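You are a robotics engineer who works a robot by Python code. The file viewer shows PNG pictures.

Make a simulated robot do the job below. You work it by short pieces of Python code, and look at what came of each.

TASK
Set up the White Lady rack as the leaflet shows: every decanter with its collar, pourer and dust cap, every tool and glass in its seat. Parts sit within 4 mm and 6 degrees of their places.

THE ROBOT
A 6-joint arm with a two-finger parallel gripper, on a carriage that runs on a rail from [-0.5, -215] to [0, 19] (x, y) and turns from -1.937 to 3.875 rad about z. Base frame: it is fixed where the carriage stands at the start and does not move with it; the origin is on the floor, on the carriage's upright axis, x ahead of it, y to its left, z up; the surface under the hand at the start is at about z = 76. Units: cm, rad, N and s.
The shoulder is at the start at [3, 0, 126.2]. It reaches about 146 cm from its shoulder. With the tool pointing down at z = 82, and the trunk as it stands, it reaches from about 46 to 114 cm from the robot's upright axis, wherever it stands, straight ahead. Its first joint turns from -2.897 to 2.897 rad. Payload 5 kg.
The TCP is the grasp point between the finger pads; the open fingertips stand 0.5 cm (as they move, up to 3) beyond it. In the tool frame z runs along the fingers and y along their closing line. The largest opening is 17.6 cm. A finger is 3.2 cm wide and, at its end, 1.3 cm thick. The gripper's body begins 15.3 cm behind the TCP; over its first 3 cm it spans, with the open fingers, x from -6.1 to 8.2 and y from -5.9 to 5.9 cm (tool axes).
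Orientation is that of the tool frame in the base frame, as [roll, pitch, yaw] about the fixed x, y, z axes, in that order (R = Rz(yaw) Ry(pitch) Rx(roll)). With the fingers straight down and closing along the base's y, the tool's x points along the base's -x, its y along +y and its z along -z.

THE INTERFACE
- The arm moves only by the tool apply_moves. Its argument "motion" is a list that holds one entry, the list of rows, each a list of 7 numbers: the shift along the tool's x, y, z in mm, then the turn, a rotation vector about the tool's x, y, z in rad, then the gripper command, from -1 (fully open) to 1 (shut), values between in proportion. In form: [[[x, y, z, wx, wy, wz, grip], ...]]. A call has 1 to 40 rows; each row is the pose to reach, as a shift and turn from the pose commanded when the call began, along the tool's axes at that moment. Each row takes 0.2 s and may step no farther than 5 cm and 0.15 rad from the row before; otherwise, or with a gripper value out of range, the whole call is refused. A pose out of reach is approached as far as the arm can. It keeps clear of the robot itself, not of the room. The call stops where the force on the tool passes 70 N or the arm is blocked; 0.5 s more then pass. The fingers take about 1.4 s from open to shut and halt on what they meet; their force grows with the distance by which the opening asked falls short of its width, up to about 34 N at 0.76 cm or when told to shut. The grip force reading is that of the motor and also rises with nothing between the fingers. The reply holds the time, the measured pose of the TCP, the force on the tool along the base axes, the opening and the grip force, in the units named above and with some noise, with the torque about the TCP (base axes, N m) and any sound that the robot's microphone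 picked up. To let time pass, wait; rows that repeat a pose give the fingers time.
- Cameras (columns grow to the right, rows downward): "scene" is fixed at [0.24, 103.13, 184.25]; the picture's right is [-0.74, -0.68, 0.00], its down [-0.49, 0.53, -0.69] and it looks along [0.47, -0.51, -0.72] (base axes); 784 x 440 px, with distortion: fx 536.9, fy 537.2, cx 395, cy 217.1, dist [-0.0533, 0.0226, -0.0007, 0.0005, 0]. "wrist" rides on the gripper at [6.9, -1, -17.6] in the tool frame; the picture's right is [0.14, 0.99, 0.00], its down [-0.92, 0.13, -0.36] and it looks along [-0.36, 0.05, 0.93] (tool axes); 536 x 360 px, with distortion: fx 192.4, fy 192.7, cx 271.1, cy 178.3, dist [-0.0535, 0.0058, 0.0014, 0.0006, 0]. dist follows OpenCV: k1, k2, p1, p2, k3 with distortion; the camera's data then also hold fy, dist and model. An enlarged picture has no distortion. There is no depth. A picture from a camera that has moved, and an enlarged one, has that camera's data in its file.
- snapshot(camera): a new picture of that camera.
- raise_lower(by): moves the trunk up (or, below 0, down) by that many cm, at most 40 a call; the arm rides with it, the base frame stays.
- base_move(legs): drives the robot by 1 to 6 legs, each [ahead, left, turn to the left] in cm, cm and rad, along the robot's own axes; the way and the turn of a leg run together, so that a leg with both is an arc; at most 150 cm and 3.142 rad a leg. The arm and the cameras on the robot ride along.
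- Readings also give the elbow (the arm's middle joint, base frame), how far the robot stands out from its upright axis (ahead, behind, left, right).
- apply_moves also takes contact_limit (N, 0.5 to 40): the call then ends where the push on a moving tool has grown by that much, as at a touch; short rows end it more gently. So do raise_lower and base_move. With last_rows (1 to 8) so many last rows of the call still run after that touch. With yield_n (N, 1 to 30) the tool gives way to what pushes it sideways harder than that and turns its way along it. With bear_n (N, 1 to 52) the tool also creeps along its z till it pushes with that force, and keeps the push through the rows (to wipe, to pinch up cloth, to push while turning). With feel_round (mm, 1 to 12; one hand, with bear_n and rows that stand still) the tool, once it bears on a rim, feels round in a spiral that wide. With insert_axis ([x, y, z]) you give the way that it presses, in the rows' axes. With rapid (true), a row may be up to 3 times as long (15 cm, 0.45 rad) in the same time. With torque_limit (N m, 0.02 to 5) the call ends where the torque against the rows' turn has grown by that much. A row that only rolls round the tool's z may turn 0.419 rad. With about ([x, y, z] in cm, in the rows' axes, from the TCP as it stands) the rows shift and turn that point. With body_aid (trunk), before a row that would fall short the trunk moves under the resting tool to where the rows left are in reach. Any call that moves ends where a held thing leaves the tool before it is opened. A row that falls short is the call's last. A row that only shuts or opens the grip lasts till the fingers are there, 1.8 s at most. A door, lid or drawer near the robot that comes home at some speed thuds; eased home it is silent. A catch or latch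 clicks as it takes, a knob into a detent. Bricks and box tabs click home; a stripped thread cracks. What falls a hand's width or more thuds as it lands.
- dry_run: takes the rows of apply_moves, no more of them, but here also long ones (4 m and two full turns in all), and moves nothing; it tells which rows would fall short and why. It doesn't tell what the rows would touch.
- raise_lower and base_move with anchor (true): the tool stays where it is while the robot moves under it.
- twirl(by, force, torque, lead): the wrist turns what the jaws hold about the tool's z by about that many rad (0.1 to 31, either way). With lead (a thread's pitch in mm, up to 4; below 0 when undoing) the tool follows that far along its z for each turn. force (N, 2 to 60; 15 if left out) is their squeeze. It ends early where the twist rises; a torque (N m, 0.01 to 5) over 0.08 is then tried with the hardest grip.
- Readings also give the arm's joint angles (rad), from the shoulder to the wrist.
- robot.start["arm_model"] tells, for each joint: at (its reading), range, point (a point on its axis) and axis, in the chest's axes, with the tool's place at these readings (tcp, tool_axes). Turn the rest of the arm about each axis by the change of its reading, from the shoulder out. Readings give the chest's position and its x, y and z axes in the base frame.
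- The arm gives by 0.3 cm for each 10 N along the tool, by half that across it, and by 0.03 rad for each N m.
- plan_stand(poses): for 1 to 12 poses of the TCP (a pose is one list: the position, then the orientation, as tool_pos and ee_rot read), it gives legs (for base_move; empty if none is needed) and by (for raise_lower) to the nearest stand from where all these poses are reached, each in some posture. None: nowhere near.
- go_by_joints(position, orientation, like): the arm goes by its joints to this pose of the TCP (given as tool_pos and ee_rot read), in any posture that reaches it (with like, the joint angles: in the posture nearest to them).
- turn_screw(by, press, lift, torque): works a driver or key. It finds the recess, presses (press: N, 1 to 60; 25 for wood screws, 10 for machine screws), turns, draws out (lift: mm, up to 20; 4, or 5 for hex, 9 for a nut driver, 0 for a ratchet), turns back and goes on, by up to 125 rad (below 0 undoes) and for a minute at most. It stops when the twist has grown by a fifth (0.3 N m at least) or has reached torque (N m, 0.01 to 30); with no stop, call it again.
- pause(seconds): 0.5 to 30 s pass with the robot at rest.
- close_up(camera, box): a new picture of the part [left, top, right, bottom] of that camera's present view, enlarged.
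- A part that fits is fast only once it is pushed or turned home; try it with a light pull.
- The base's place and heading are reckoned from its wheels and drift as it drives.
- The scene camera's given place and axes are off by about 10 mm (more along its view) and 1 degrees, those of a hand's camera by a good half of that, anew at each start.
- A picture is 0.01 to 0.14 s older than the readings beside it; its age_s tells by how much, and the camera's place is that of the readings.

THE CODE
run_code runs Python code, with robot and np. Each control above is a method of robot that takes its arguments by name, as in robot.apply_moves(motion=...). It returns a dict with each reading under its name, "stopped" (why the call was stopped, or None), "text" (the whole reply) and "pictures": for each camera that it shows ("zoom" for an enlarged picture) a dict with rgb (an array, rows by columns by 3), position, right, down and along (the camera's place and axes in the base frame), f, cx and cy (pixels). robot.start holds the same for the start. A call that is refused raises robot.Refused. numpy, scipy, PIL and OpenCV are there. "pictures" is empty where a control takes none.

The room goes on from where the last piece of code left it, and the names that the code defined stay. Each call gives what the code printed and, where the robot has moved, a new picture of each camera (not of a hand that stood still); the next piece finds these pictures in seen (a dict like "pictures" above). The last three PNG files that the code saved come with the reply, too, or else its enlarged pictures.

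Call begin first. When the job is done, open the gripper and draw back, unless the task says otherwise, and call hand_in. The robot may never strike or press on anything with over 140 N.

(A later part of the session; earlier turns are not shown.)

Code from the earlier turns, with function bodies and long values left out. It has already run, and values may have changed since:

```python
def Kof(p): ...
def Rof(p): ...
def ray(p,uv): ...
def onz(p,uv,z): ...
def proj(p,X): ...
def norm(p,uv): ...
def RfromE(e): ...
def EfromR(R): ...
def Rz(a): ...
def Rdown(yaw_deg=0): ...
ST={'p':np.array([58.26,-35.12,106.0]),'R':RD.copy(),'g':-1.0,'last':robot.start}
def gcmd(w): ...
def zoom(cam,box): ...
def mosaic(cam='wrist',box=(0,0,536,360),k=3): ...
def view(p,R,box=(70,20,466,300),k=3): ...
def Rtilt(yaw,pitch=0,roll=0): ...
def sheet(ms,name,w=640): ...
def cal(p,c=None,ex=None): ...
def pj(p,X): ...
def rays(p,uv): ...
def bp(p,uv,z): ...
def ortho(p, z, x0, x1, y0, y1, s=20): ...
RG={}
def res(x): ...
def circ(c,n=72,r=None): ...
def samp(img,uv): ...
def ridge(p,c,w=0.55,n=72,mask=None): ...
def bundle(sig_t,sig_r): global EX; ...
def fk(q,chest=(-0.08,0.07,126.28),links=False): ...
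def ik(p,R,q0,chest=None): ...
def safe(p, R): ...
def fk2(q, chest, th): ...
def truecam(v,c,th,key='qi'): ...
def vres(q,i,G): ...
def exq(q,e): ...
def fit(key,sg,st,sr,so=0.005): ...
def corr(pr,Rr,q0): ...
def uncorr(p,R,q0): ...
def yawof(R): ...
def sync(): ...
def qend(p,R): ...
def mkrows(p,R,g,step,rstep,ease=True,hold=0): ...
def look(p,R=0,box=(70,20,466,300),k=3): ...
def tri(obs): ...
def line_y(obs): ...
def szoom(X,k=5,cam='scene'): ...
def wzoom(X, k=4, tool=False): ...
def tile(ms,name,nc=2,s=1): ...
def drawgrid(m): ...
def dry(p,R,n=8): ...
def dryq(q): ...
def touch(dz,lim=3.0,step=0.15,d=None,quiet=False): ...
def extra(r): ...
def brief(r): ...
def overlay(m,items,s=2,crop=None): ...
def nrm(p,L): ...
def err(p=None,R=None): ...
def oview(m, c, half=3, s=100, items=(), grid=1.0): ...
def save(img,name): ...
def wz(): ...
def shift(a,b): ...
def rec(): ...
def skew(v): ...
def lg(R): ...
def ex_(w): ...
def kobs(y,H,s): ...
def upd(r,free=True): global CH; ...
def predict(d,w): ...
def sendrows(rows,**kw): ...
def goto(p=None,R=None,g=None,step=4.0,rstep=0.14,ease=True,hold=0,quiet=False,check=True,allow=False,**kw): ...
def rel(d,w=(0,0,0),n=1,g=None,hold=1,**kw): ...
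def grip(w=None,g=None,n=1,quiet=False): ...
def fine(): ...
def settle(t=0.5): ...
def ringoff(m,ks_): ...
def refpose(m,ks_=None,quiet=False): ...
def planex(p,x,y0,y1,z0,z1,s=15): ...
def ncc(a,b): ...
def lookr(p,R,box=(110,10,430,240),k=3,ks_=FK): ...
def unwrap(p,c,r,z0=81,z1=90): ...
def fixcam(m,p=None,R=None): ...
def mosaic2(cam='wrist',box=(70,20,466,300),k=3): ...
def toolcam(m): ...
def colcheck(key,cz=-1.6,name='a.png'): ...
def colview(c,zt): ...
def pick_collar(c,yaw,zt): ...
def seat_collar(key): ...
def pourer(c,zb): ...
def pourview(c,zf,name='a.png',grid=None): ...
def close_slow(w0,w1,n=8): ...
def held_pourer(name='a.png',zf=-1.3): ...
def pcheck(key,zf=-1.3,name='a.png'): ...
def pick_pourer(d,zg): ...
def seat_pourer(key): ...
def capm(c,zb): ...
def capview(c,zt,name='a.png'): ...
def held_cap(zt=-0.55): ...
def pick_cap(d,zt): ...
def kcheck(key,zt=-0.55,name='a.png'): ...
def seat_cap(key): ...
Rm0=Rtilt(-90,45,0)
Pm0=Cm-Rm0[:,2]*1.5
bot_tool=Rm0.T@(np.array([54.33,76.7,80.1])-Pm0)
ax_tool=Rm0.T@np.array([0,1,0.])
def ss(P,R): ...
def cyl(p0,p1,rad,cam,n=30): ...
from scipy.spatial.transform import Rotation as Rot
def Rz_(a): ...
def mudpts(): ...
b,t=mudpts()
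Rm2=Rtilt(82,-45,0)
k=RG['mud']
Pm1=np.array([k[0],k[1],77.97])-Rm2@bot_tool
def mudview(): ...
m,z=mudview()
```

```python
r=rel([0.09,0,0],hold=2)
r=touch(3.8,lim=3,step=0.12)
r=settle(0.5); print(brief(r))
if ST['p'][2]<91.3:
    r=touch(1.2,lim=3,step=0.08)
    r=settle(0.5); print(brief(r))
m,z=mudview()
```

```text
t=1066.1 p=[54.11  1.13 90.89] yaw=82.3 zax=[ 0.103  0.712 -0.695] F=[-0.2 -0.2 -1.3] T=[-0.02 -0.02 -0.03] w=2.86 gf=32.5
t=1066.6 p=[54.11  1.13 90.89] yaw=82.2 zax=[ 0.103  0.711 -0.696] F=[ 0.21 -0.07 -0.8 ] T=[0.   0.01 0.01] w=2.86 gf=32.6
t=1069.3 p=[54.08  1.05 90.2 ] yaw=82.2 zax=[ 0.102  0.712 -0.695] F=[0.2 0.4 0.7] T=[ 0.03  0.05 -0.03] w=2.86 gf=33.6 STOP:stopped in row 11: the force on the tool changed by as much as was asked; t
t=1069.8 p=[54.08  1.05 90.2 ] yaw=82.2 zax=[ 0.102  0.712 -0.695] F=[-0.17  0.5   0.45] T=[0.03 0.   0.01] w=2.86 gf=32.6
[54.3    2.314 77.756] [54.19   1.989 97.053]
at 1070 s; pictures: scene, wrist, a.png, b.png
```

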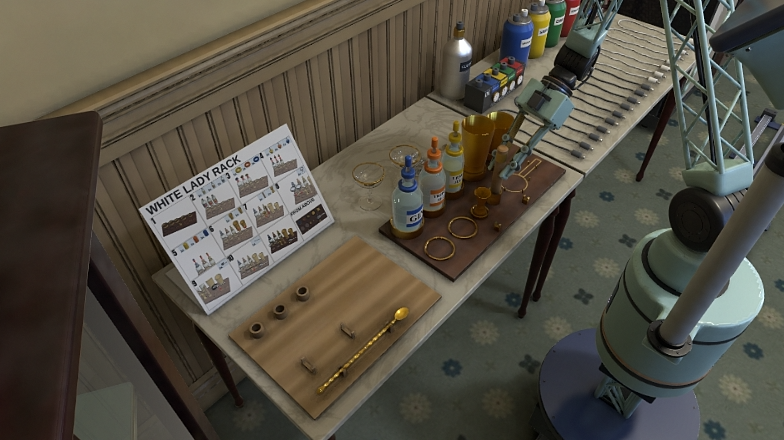

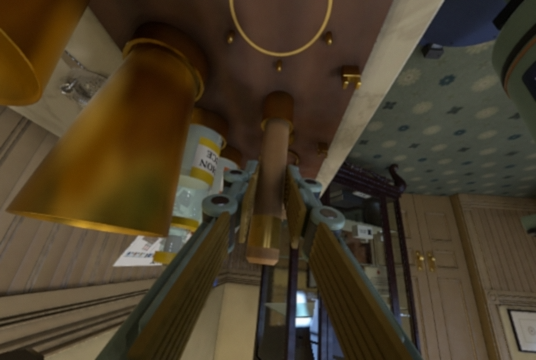

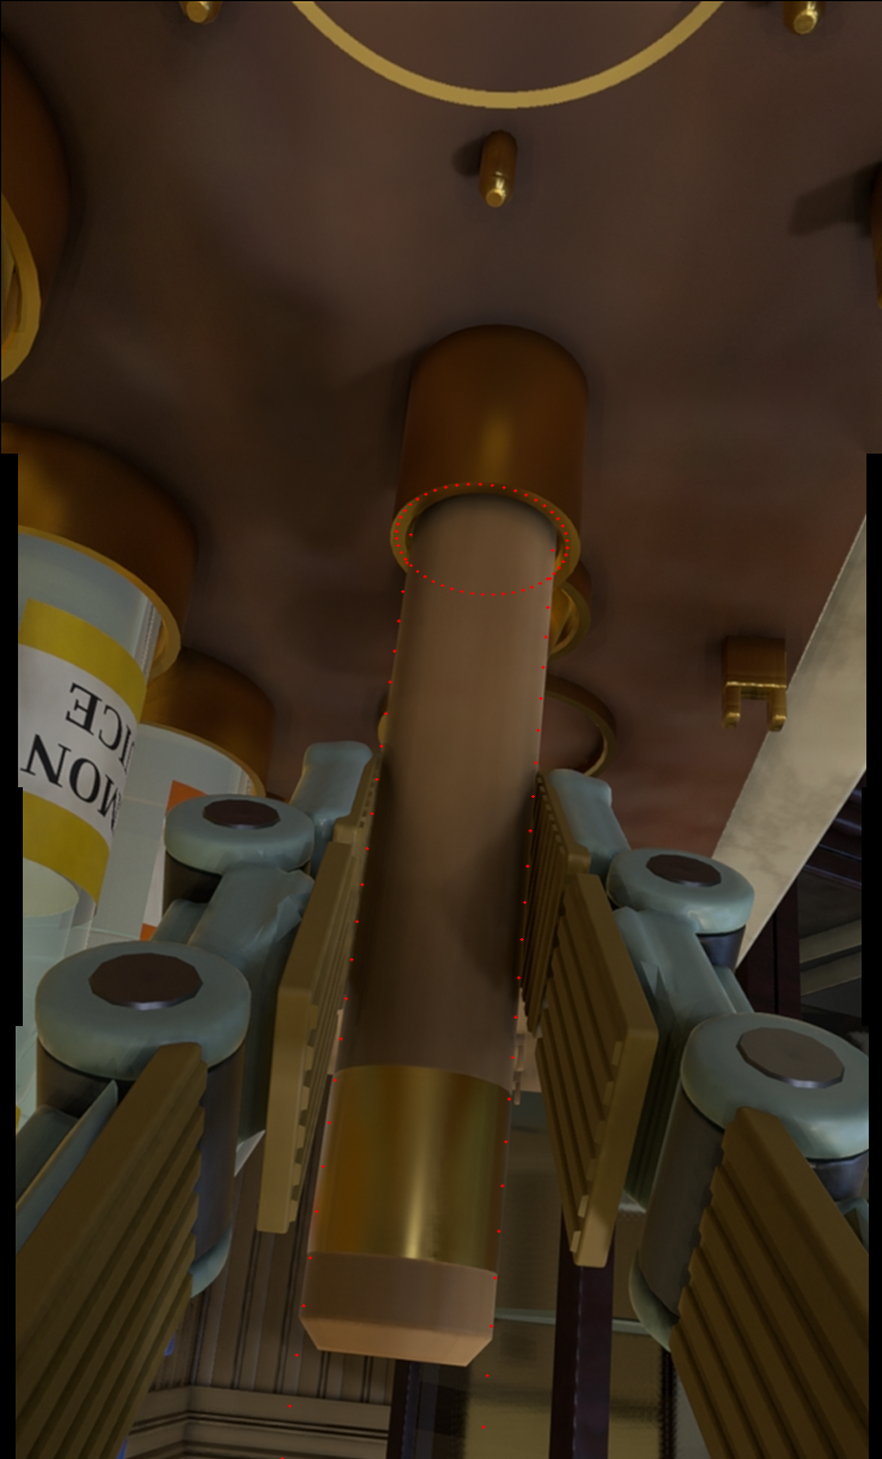

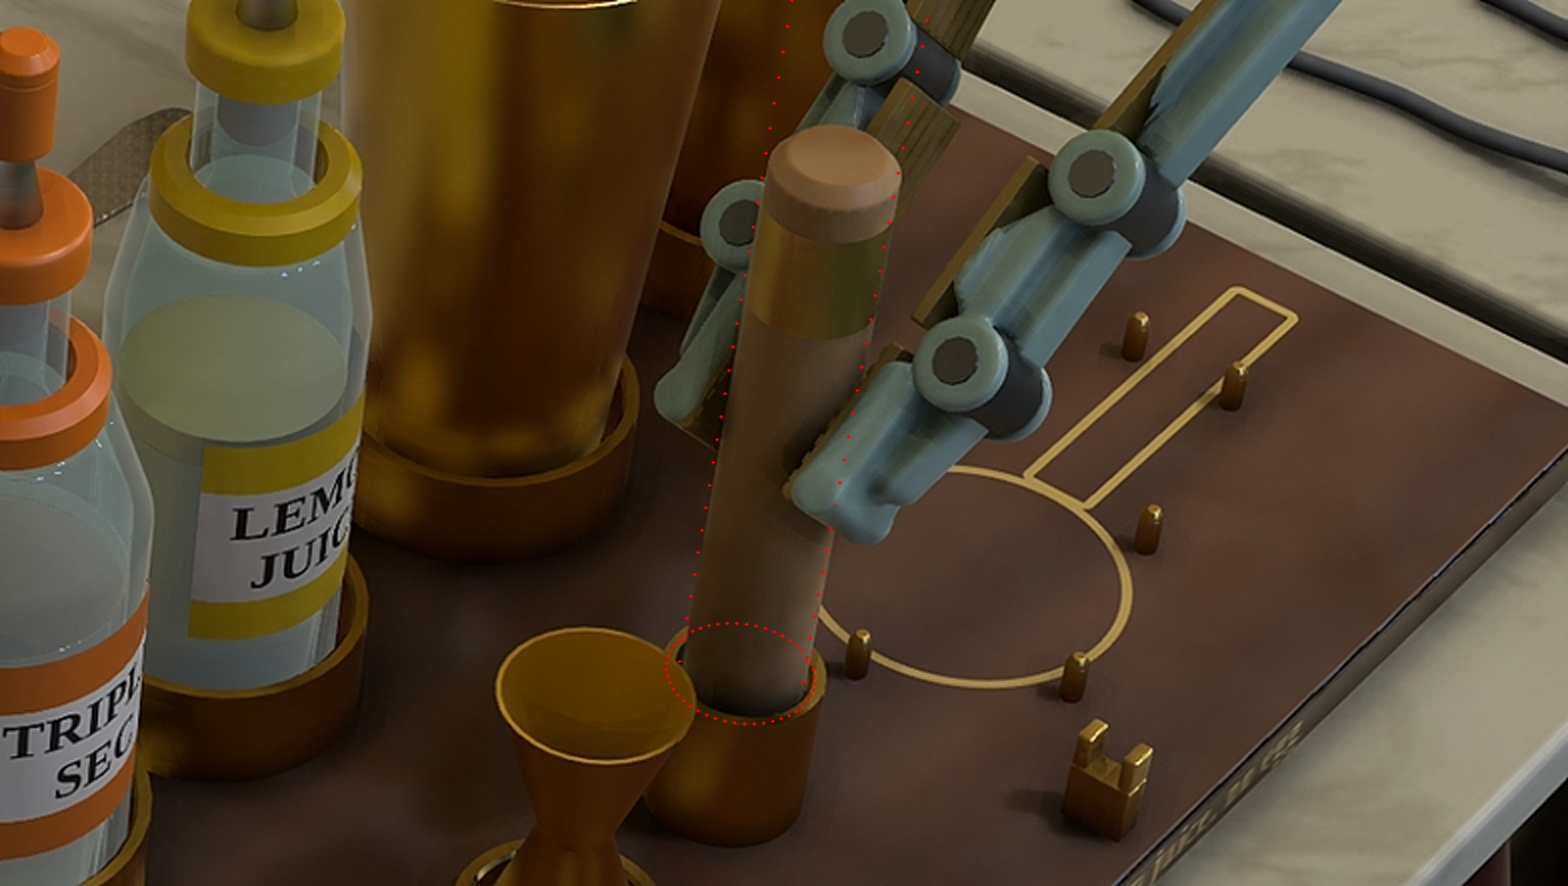

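```python
r=close_slow(1.9,3.6,6)
r=grip(4.6)
Rc=ST['tR'].copy()
r=goto(ST['tp']-Rc[:,2]*8,Rc,step=0.8,contact_limit=3)
print(r['stopped'])
r=goto([56,-6,104],Rc,step=2)
settle(0.5)
m=mosaic2('wrist',(160,40,380,260),4)
a=overlay(m,cyl([k[0],k[1],82],[k[0],k[1],97],1.44,m['position'])+[[k[0],k[1],k[2],k[3]]],1.2)
save(a,'a.png')
z=szoom([k[0],k[1],89],6); save(overlay(z,cyl([k[0],k[1],82],[k[0],k[1],97],1.44,z['position'])+[[k[0],k[1],k[2],k[3]]],1.5),'b.png')
```

```text
t=1072.1 p=[54.08  1.05 90.2 ] yaw=82.3 zax=[ 0.102  0.712 -0.695] F=[0.36 0.51 0.38] T=[-0.01 -0.01  0.  ] w=3.55 gf=0.0
t=1072.7 p=[54.08  1.05 90.2 ] yaw=82.3 zax=[ 0.102  0.712 -0.695] F=[ 0.03 -0.16 -0.18] T=[ 0.   -0.02 -0.03] w=4.55 gf=0.1
t=1076.8 p=[53.28 -4.58 95.75] yaw=82.2 zax=[ 0.104  0.711 -0.696] F=[ 0.4  0.4 -0.6] T=[ 0.    0.05 -0.02] w=4.55 gf=0.1
None
t=1078.6 p=[ 55.98  -5.9  104.02] yaw=82.2 zax=[ 0.102  0.709 -0.698] F=[0.3 0.7 0.4] T=[-0.03  0.06 -0.03] w=4.55 gf=0.2
at 1079 s; pictures: scene, wrist, a.png, b.png
```

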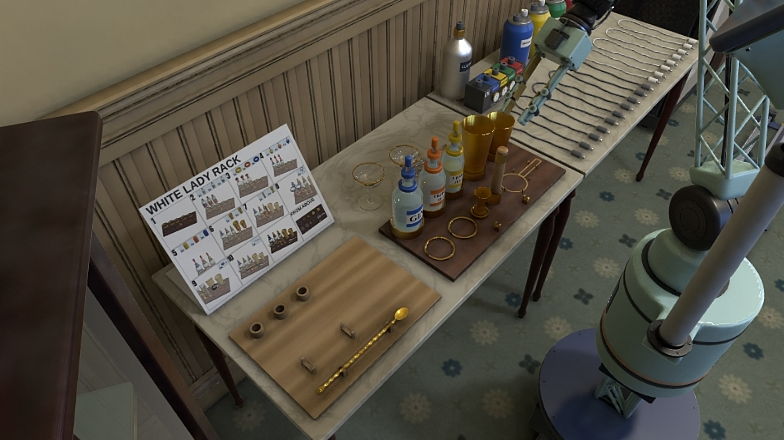

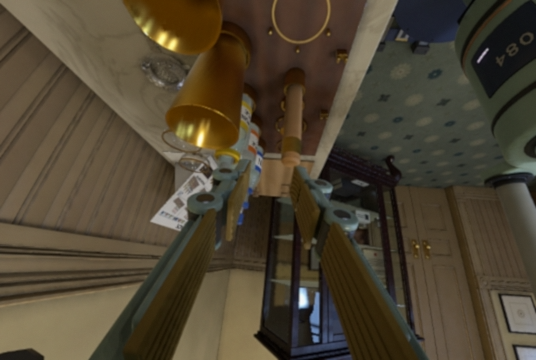

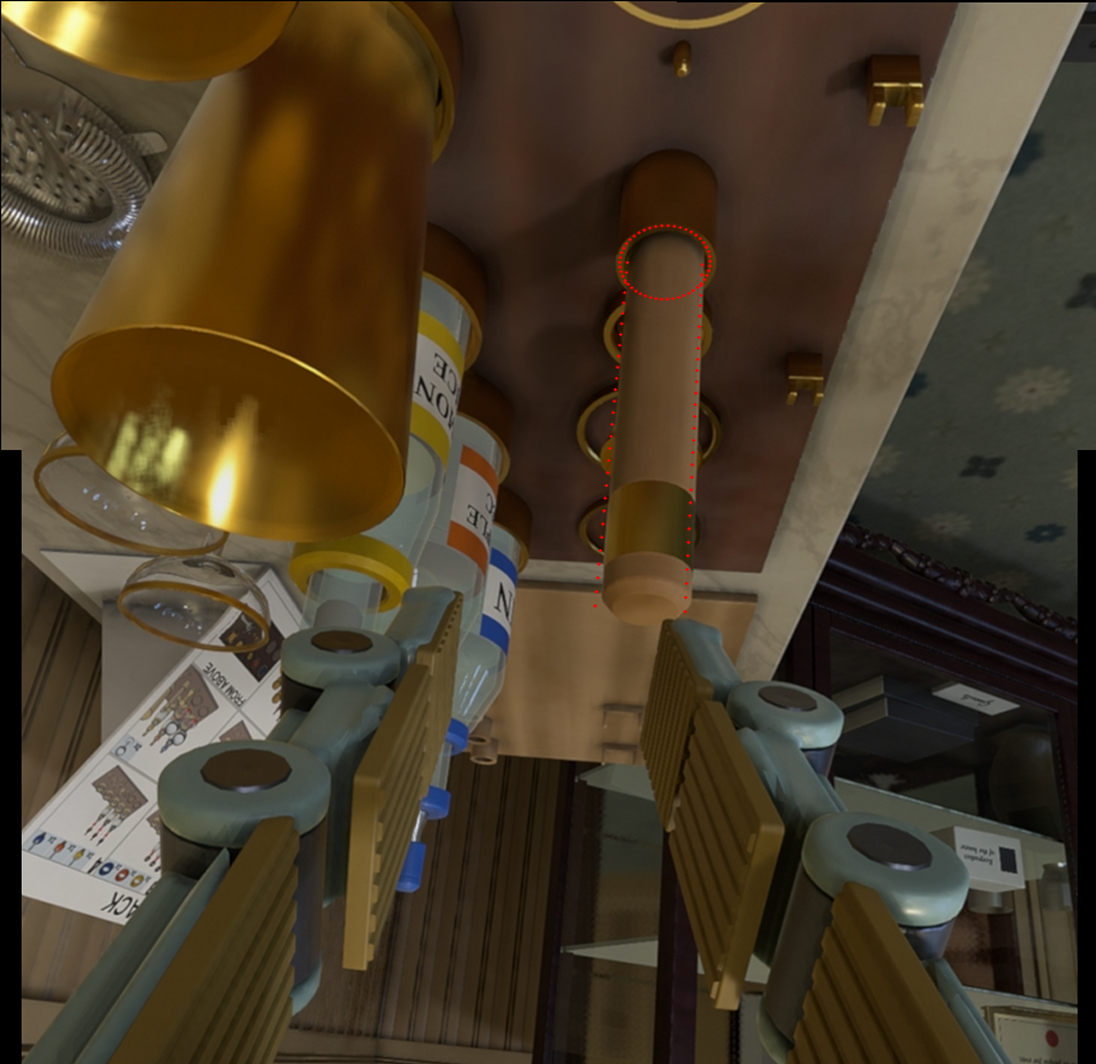

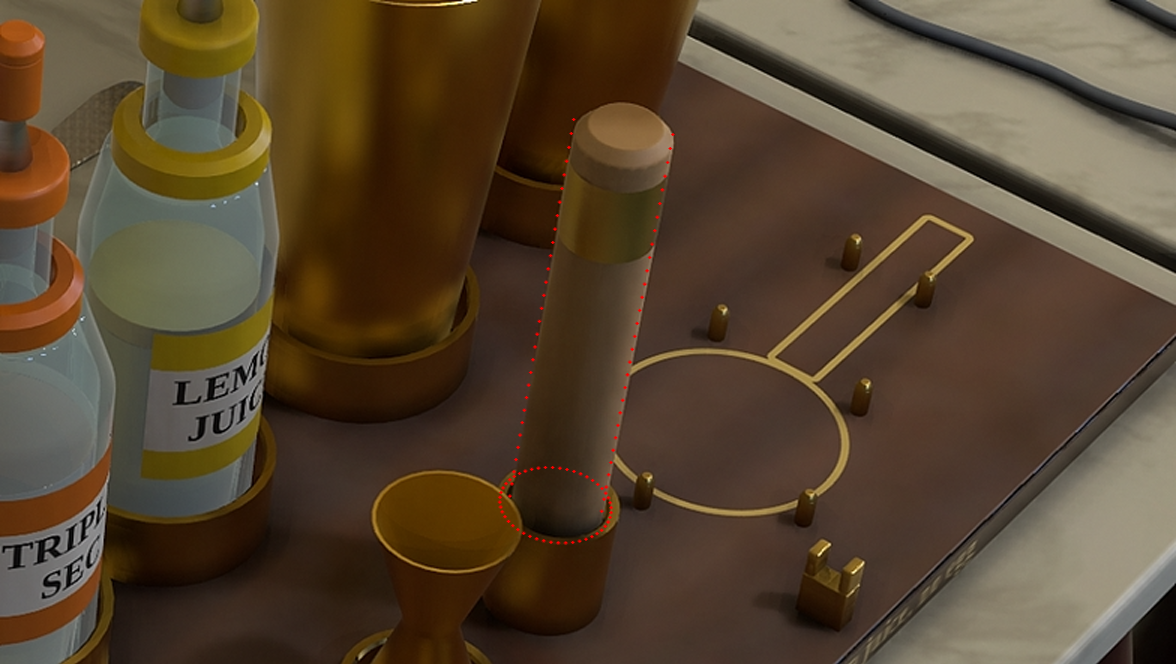

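```python
r=goto([60,-6,112],Rc,step=3)
r=goto([72,0,113],Rdown(90),step=3)
r=goto([81,8,110],Rdown(90),step=3,g=gcmd(11))
r=goto([81,16,100],Rdown(90),step=3)
settle(0.5)
C1=np.array([78.76,12.97]);C2=np.array([81.05,25.53])
VC=[mosaic2('wrist',(170,60,380,260),4)]
its=lambda: [[*C1,87.65,4.7],[*C2,87.65,4.7],[*C1,76.6,3.35],[*C2,76.6,3.35]]
save(overlay(VC[0],its(),1.6),'a.png')
r=goto([81.05,27,98],Rdown(90),step=3)
settle(0.5)
VC.append(mosaic2('wrist',(170,30,380,230),4))
save(overlay(VC[1],its(),1.6),'b.png')
z=szoom([80,20,83],6); save(overlay(z,its(),2),'c.png')
```

```text
t=1080.5 p=[ 59.99  -6.21 112.05] yaw=82.2 zax=[ 0.101  0.71  -0.697] F=[ 0.2 -0.2  0.2] T=[ 0.02 -0.02 -0.01] w=4.55 gf=0.1
t=1082.7 p=[ 72.     0.03 112.97] yaw=90.2 zax=[ 0.001 -0.001 -1.   ] F=[0.  0.4 0.7] T=[ 0.04  0.   -0.02] w=4.55 gf=0.1
t=1084.4 p=[ 81.03   8.05 110.04] yaw=90.1 zax=[-0.002 -0.003 -1.   ] F=[ 1.1  1.2 -1.1] T=[ 0.   -0.01 -0.02] w=10.96 gf=0.0
t=1086.2 p=[ 81.03  16.04 100.06] yaw=90.2 zax=[ 0.001 -0.001 -1.   ] F=[ 0.6 -0.1 -0.3] T=[-0.02  0.05  0.02] w=10.96 gf=0.2
t=1088.2 p=[81.   27.02 97.97] yaw=90.1 zax=[ 0.    -0.002 -1.   ] F=[0.2 0.4 0.3] T=[-0.06  0.02  0.02] w=10.96 gf=0.0
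at 1089 s; pictures: scene, wrist, a.png, b.png, c.png
```

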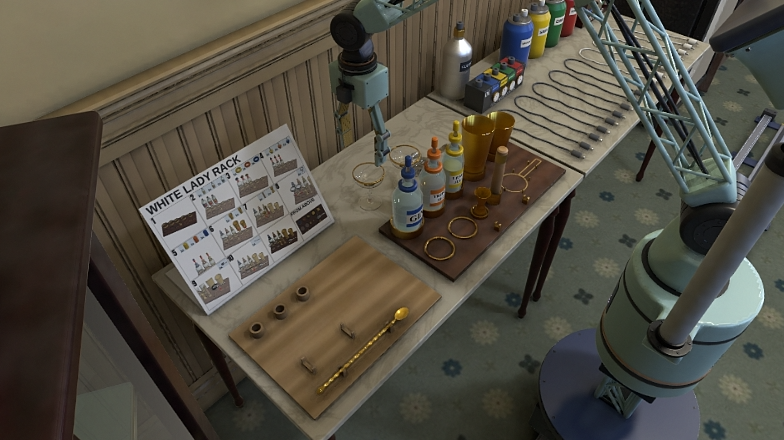

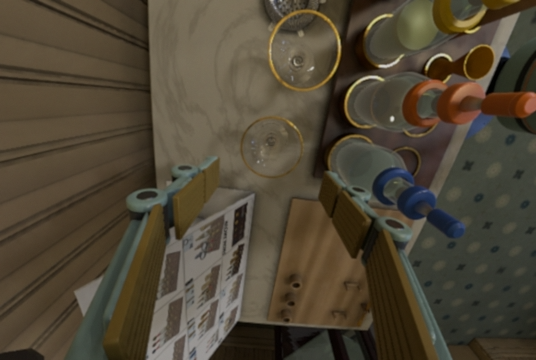

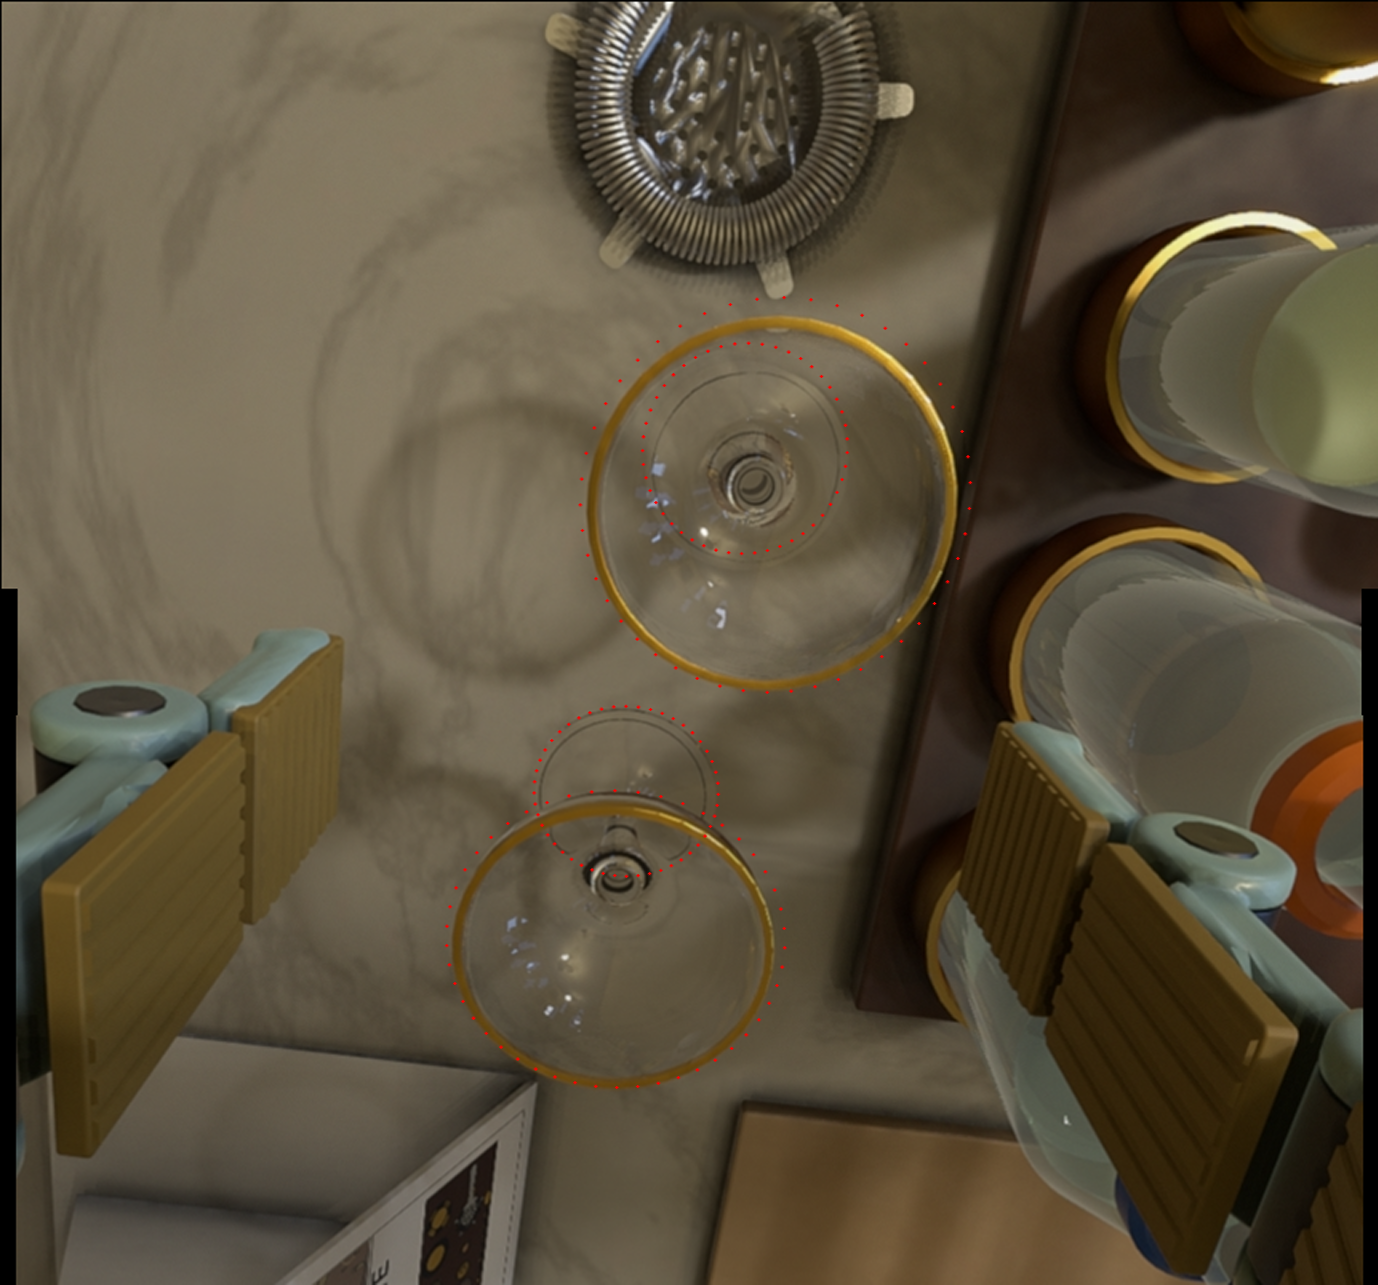

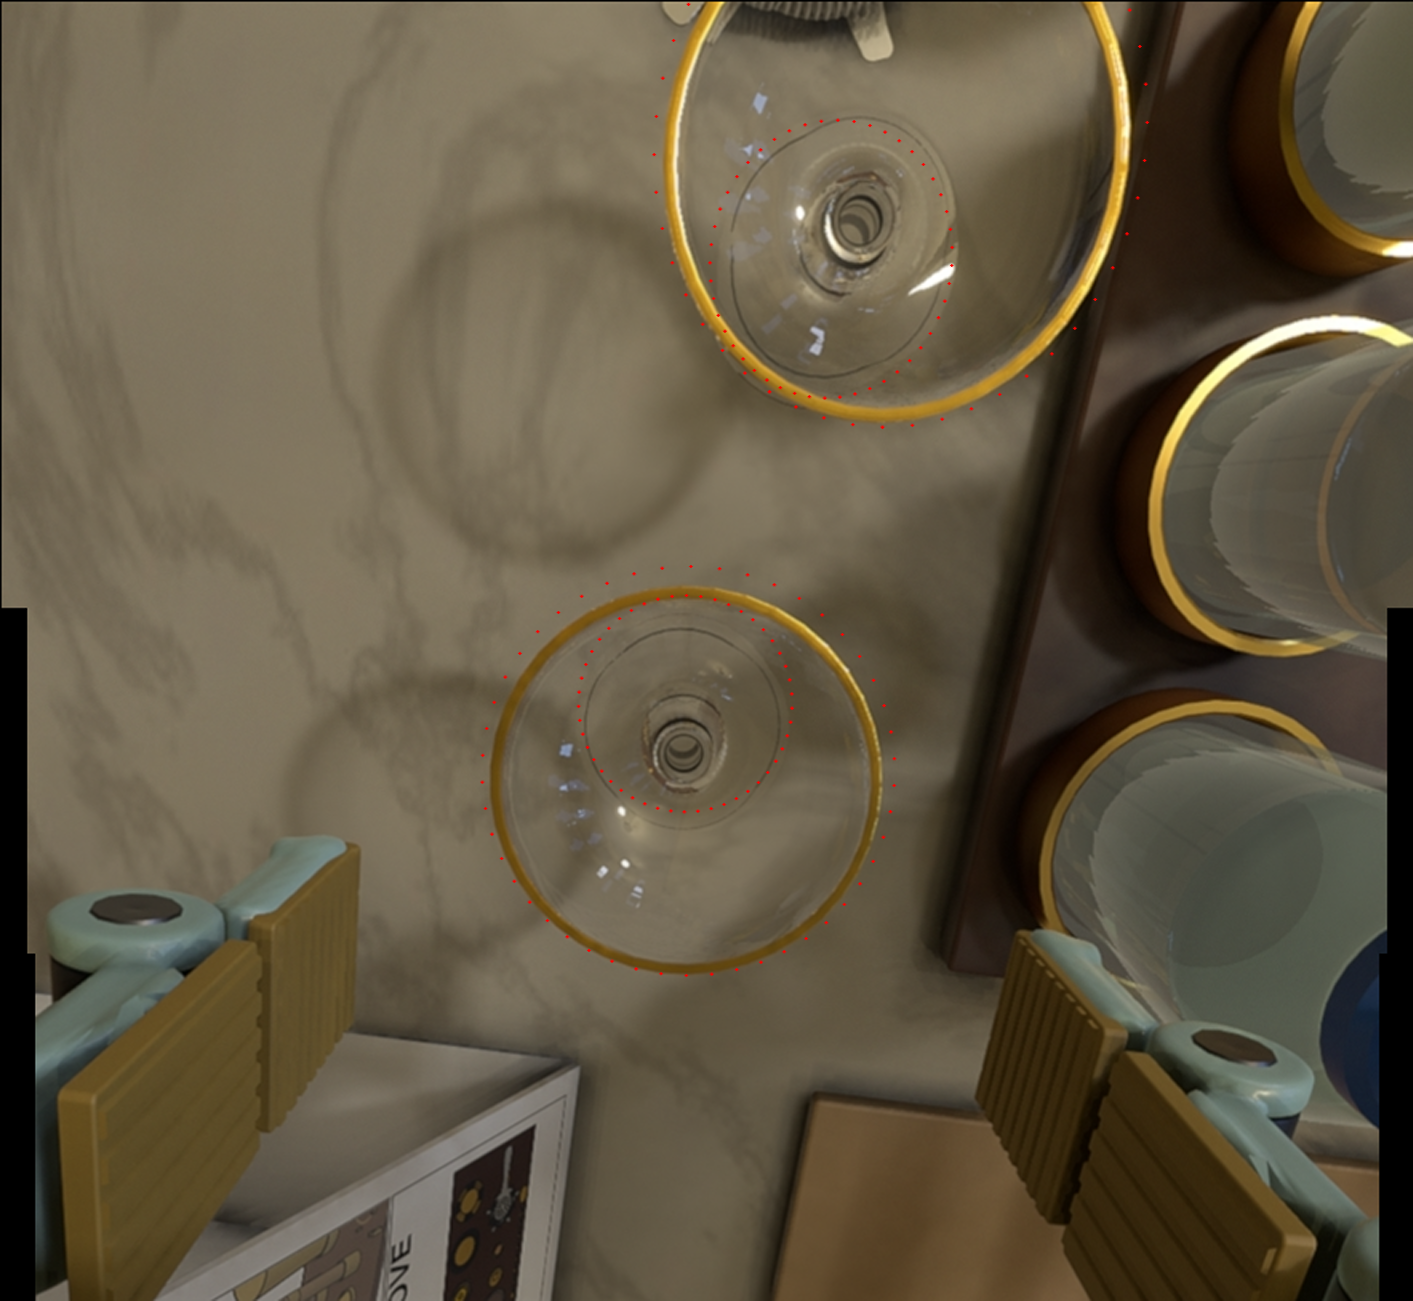

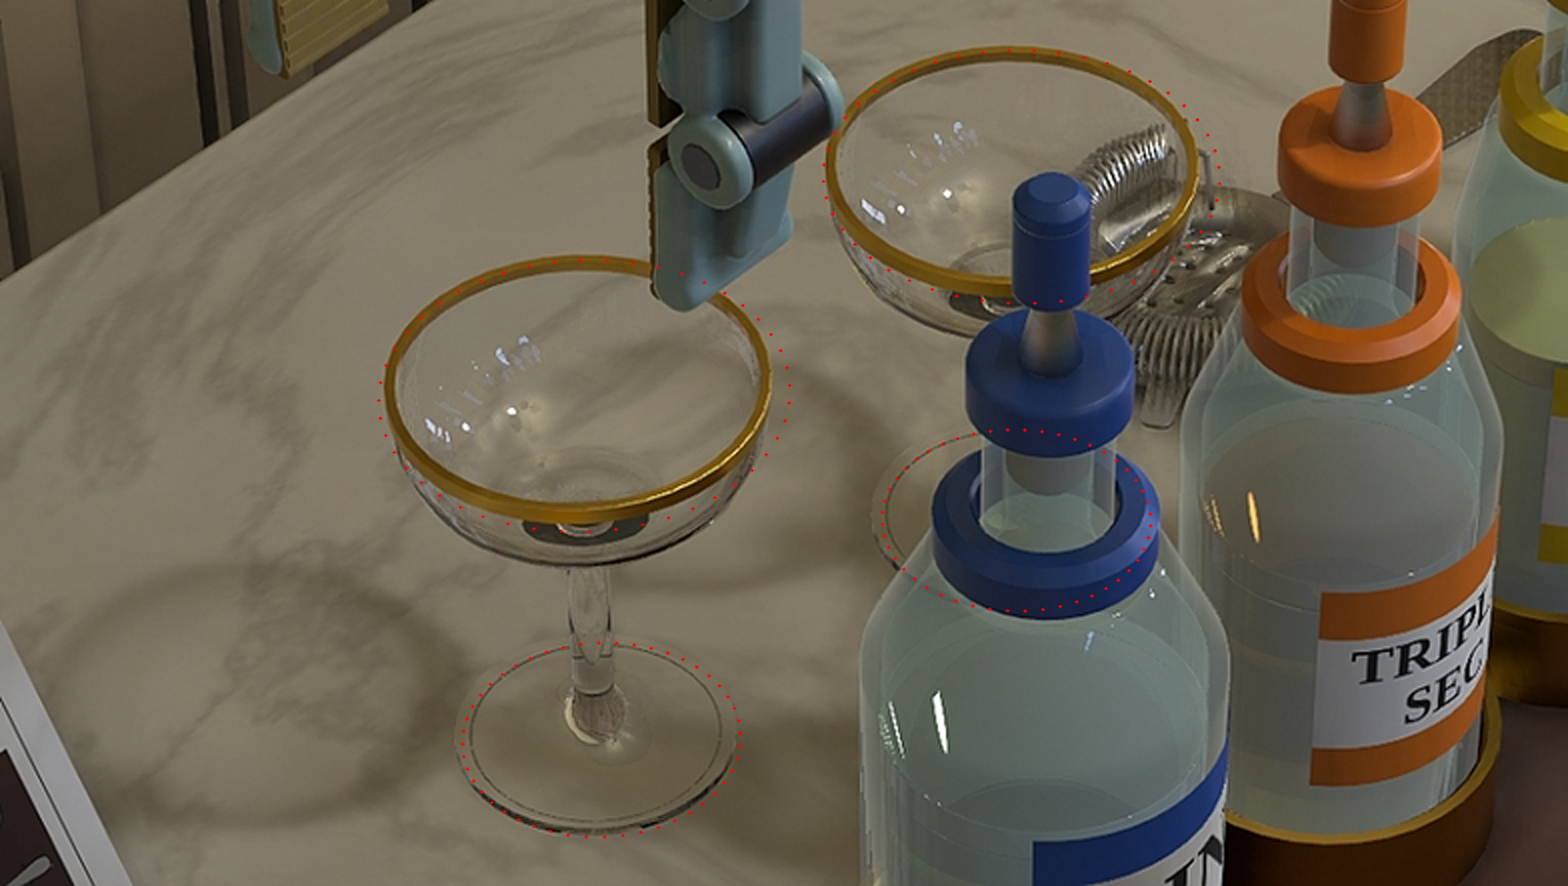

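```python
C1=np.array([78.8,13.2]);C2=np.array([81.1,25.75]); zr=87.7
ims=[]
for m in VC:
    for C in (C2,C1):
        ims.append(oview(m,(*C,zr),5.5,80,[[*C,zr,4.45]]))
tile(ims,'a.png',2,1)
```

```text
at 1089 s; pictures: a.png
```

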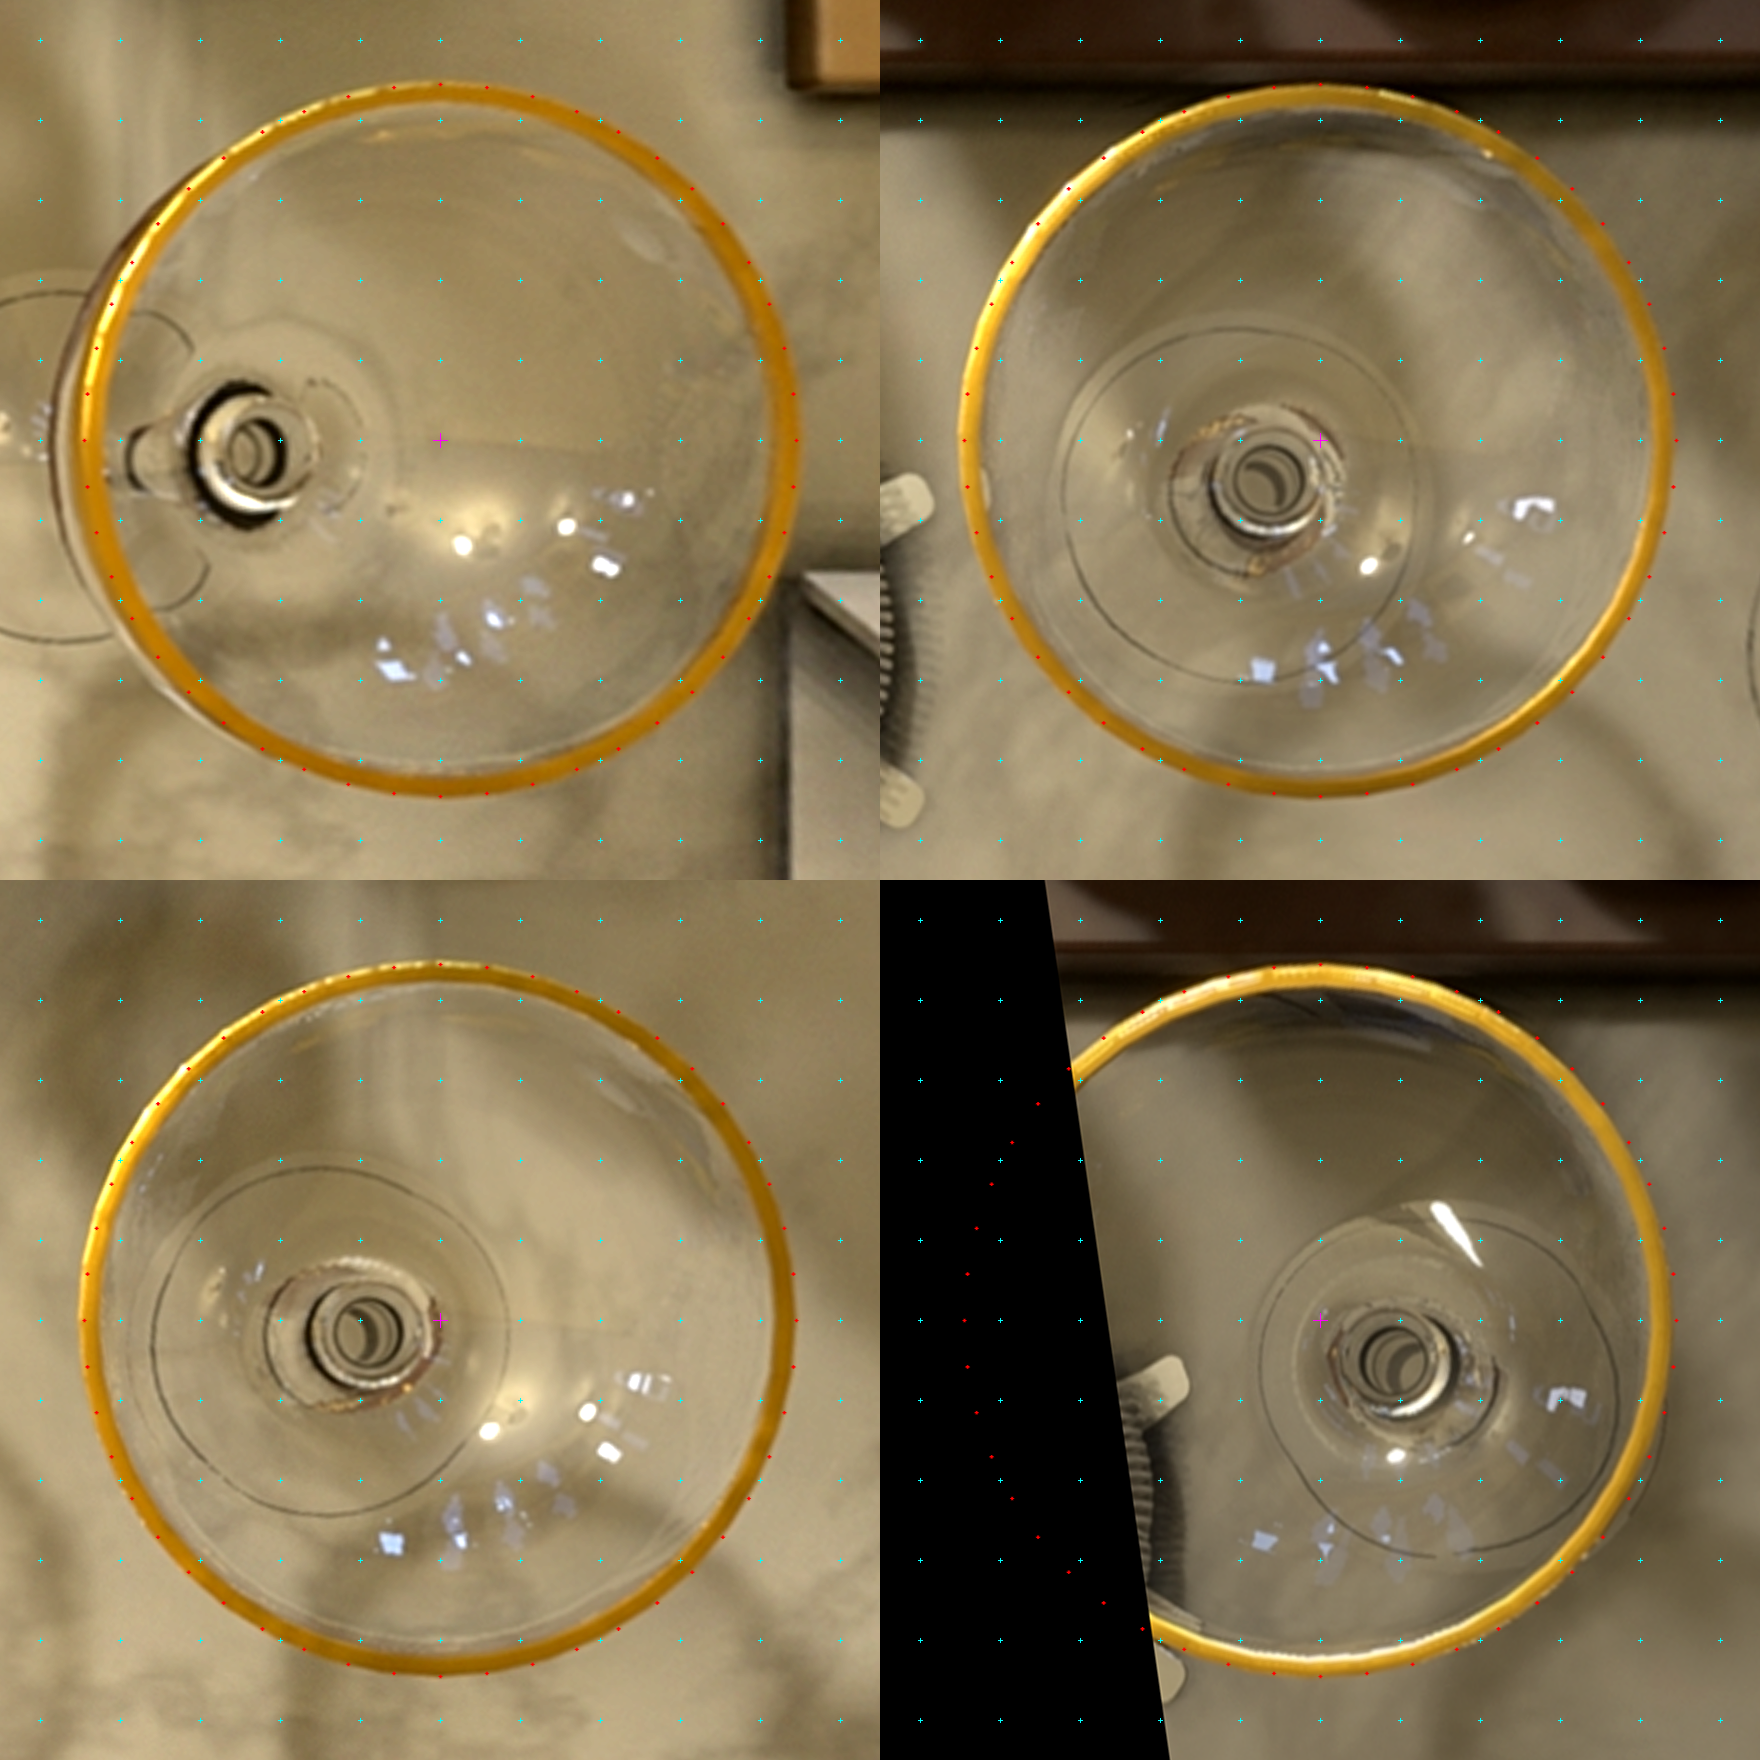

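```python
C1=np.array([78.8,13.14]);C2=np.array([81.09,25.72])
r=goto([*C2,92.5],Rdown(90),step=2,g=gcmd(10.3))
r=goto([*C2,88.3],Rdown(90),step=0.6,contact_limit=2.5)
print(r['stopped'])
r=grip(9.5)
m=mosaic2('wrist',(190,100,350,240),5)
save(overlay(m,[[*C2,zr,4.45]],1.6),'a.png')
z=szoom([*C2,85],6); save(overlay(z,[[*C2,zr,4.45]],1.5),'b.png')
```

```text
t=1090.1 p=[81.07 25.78 92.48] yaw=89.9 zax=[-0.     0.001 -1.   ] F=[ 0.3 -0.2 -0.6] T=[0.01 0.06 0.04] w=10.25 gf=0.1
t=1092.8 p=[81.08 25.68 88.29] yaw=89.9 zax=[ 0.001  0.001 -1.   ] F=[ 0.4 -1.  -0.1] T=[-0.02 -0.02  0.03] w=10.25 gf=0.1
None
t=1093.4 p=[81.07 25.66 88.31] yaw=89.9 zax=[ 0.001  0.001 -1.   ] F=[-0.09  0.26  0.13] T=[0.   0.01 0.  ] w=9.45 gf=0.2
at 1093 s; pictures: scene, wrist, a.png, b.png
```

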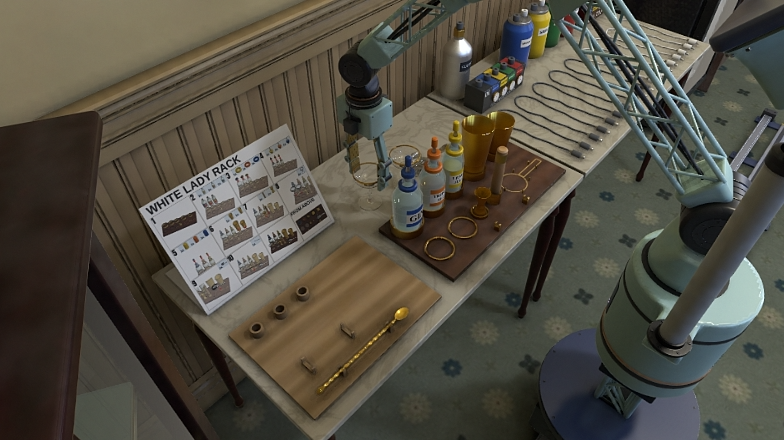

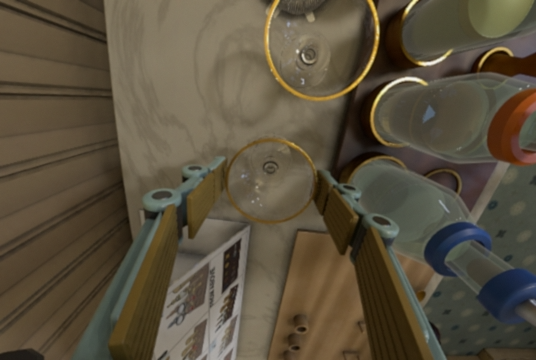

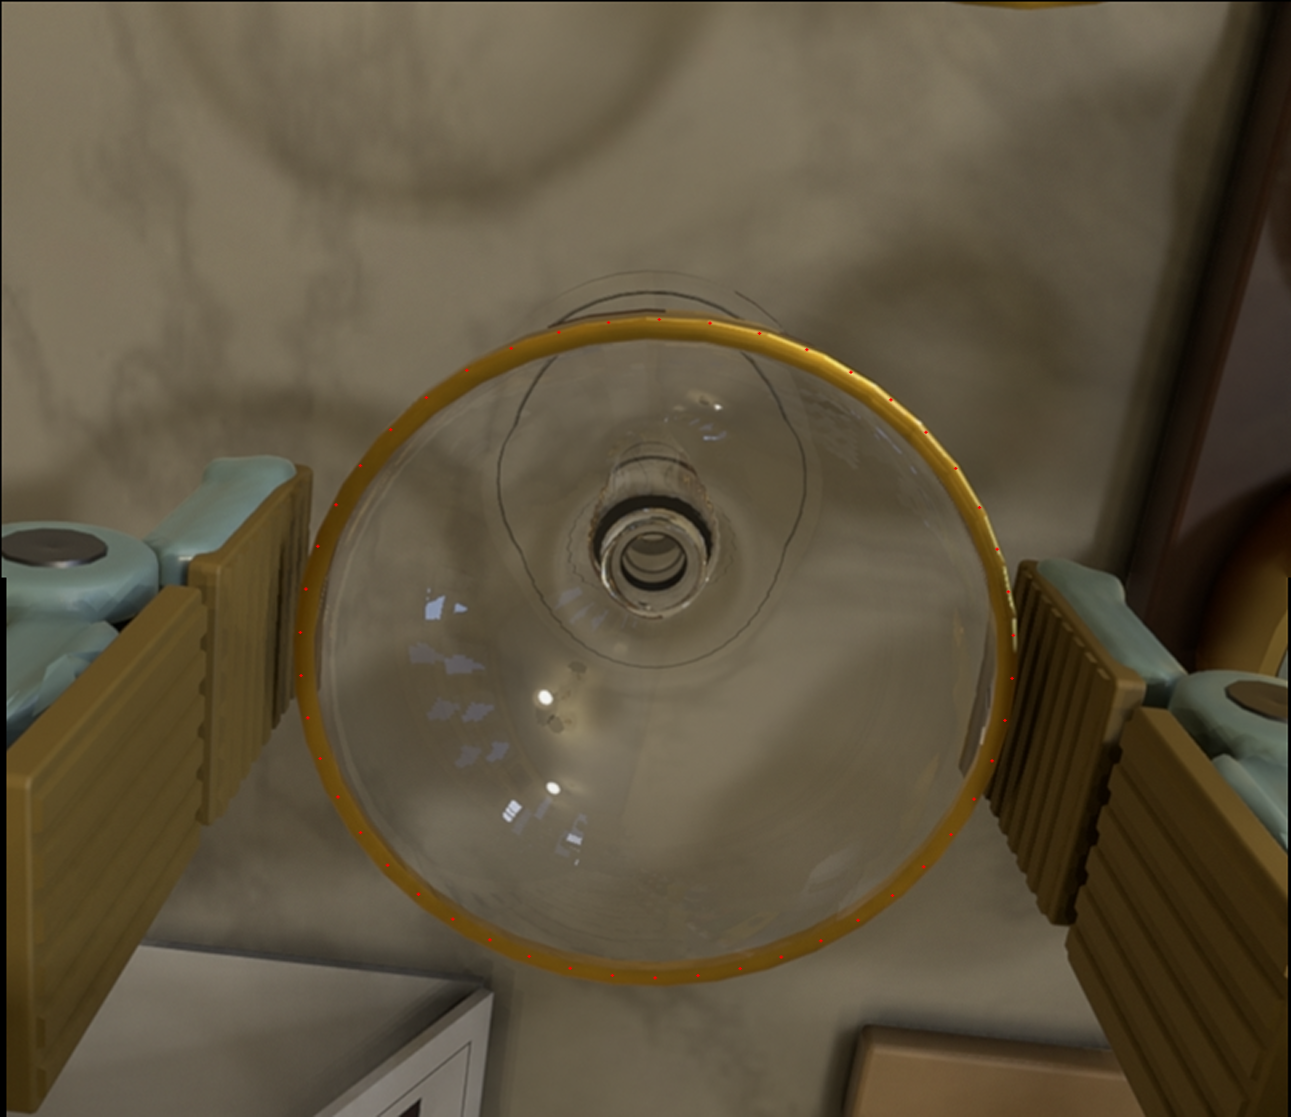

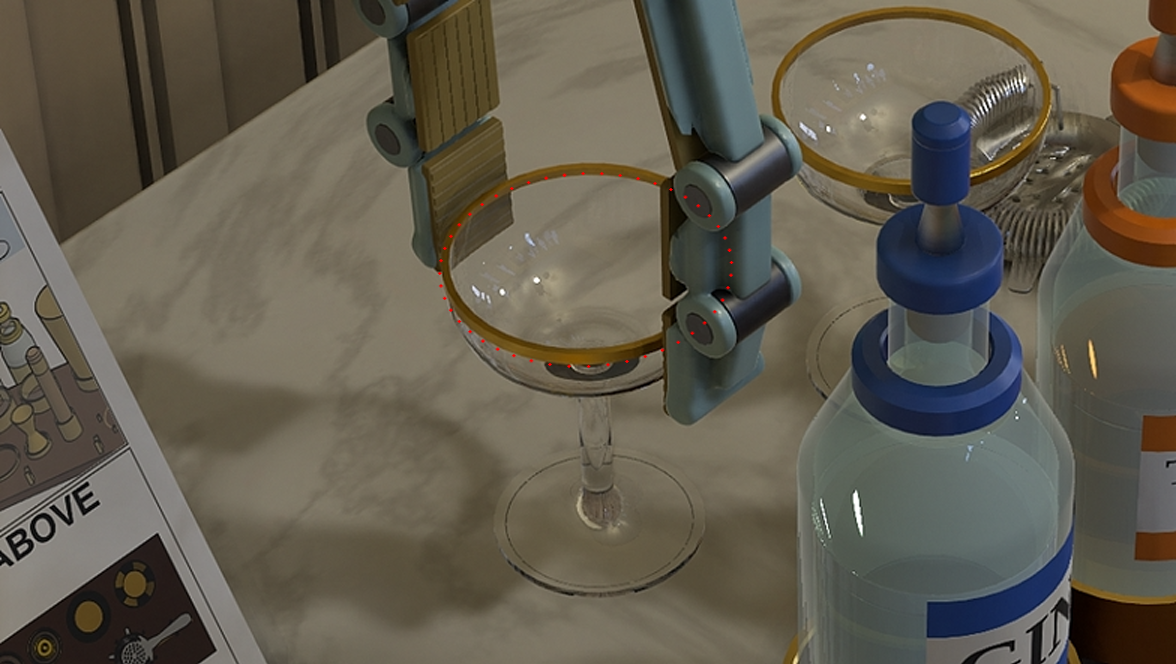

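```python
r=close_slow(9.5,8.5,7)
r=settle(0.6); print(brief(r))
mc0=mosaic2('wrist',(190,100,350,240),5)
save(overlay(mc0,[[*C2,zr,4.45]],1.0),'a.png')
```

```text
t=1095.6 p=[81.07 25.66 88.31] yaw=89.9 zax=[ 0.002  0.001 -1.   ] F=[-0.05  0.05 -0.24] T=[-0.01 -0.04  0.01] w=8.68 gf=5.6
t=1096.2 p=[81.07 25.66 88.31] yaw=89.9 zax=[ 0.002  0.001 -1.   ] F=[-0.19 -0.19  0.13] T=[ 0.01 -0.02 -0.01] w=8.68 gf=5.4
at 1096 s; pictures: scene, wrist, a.png
```

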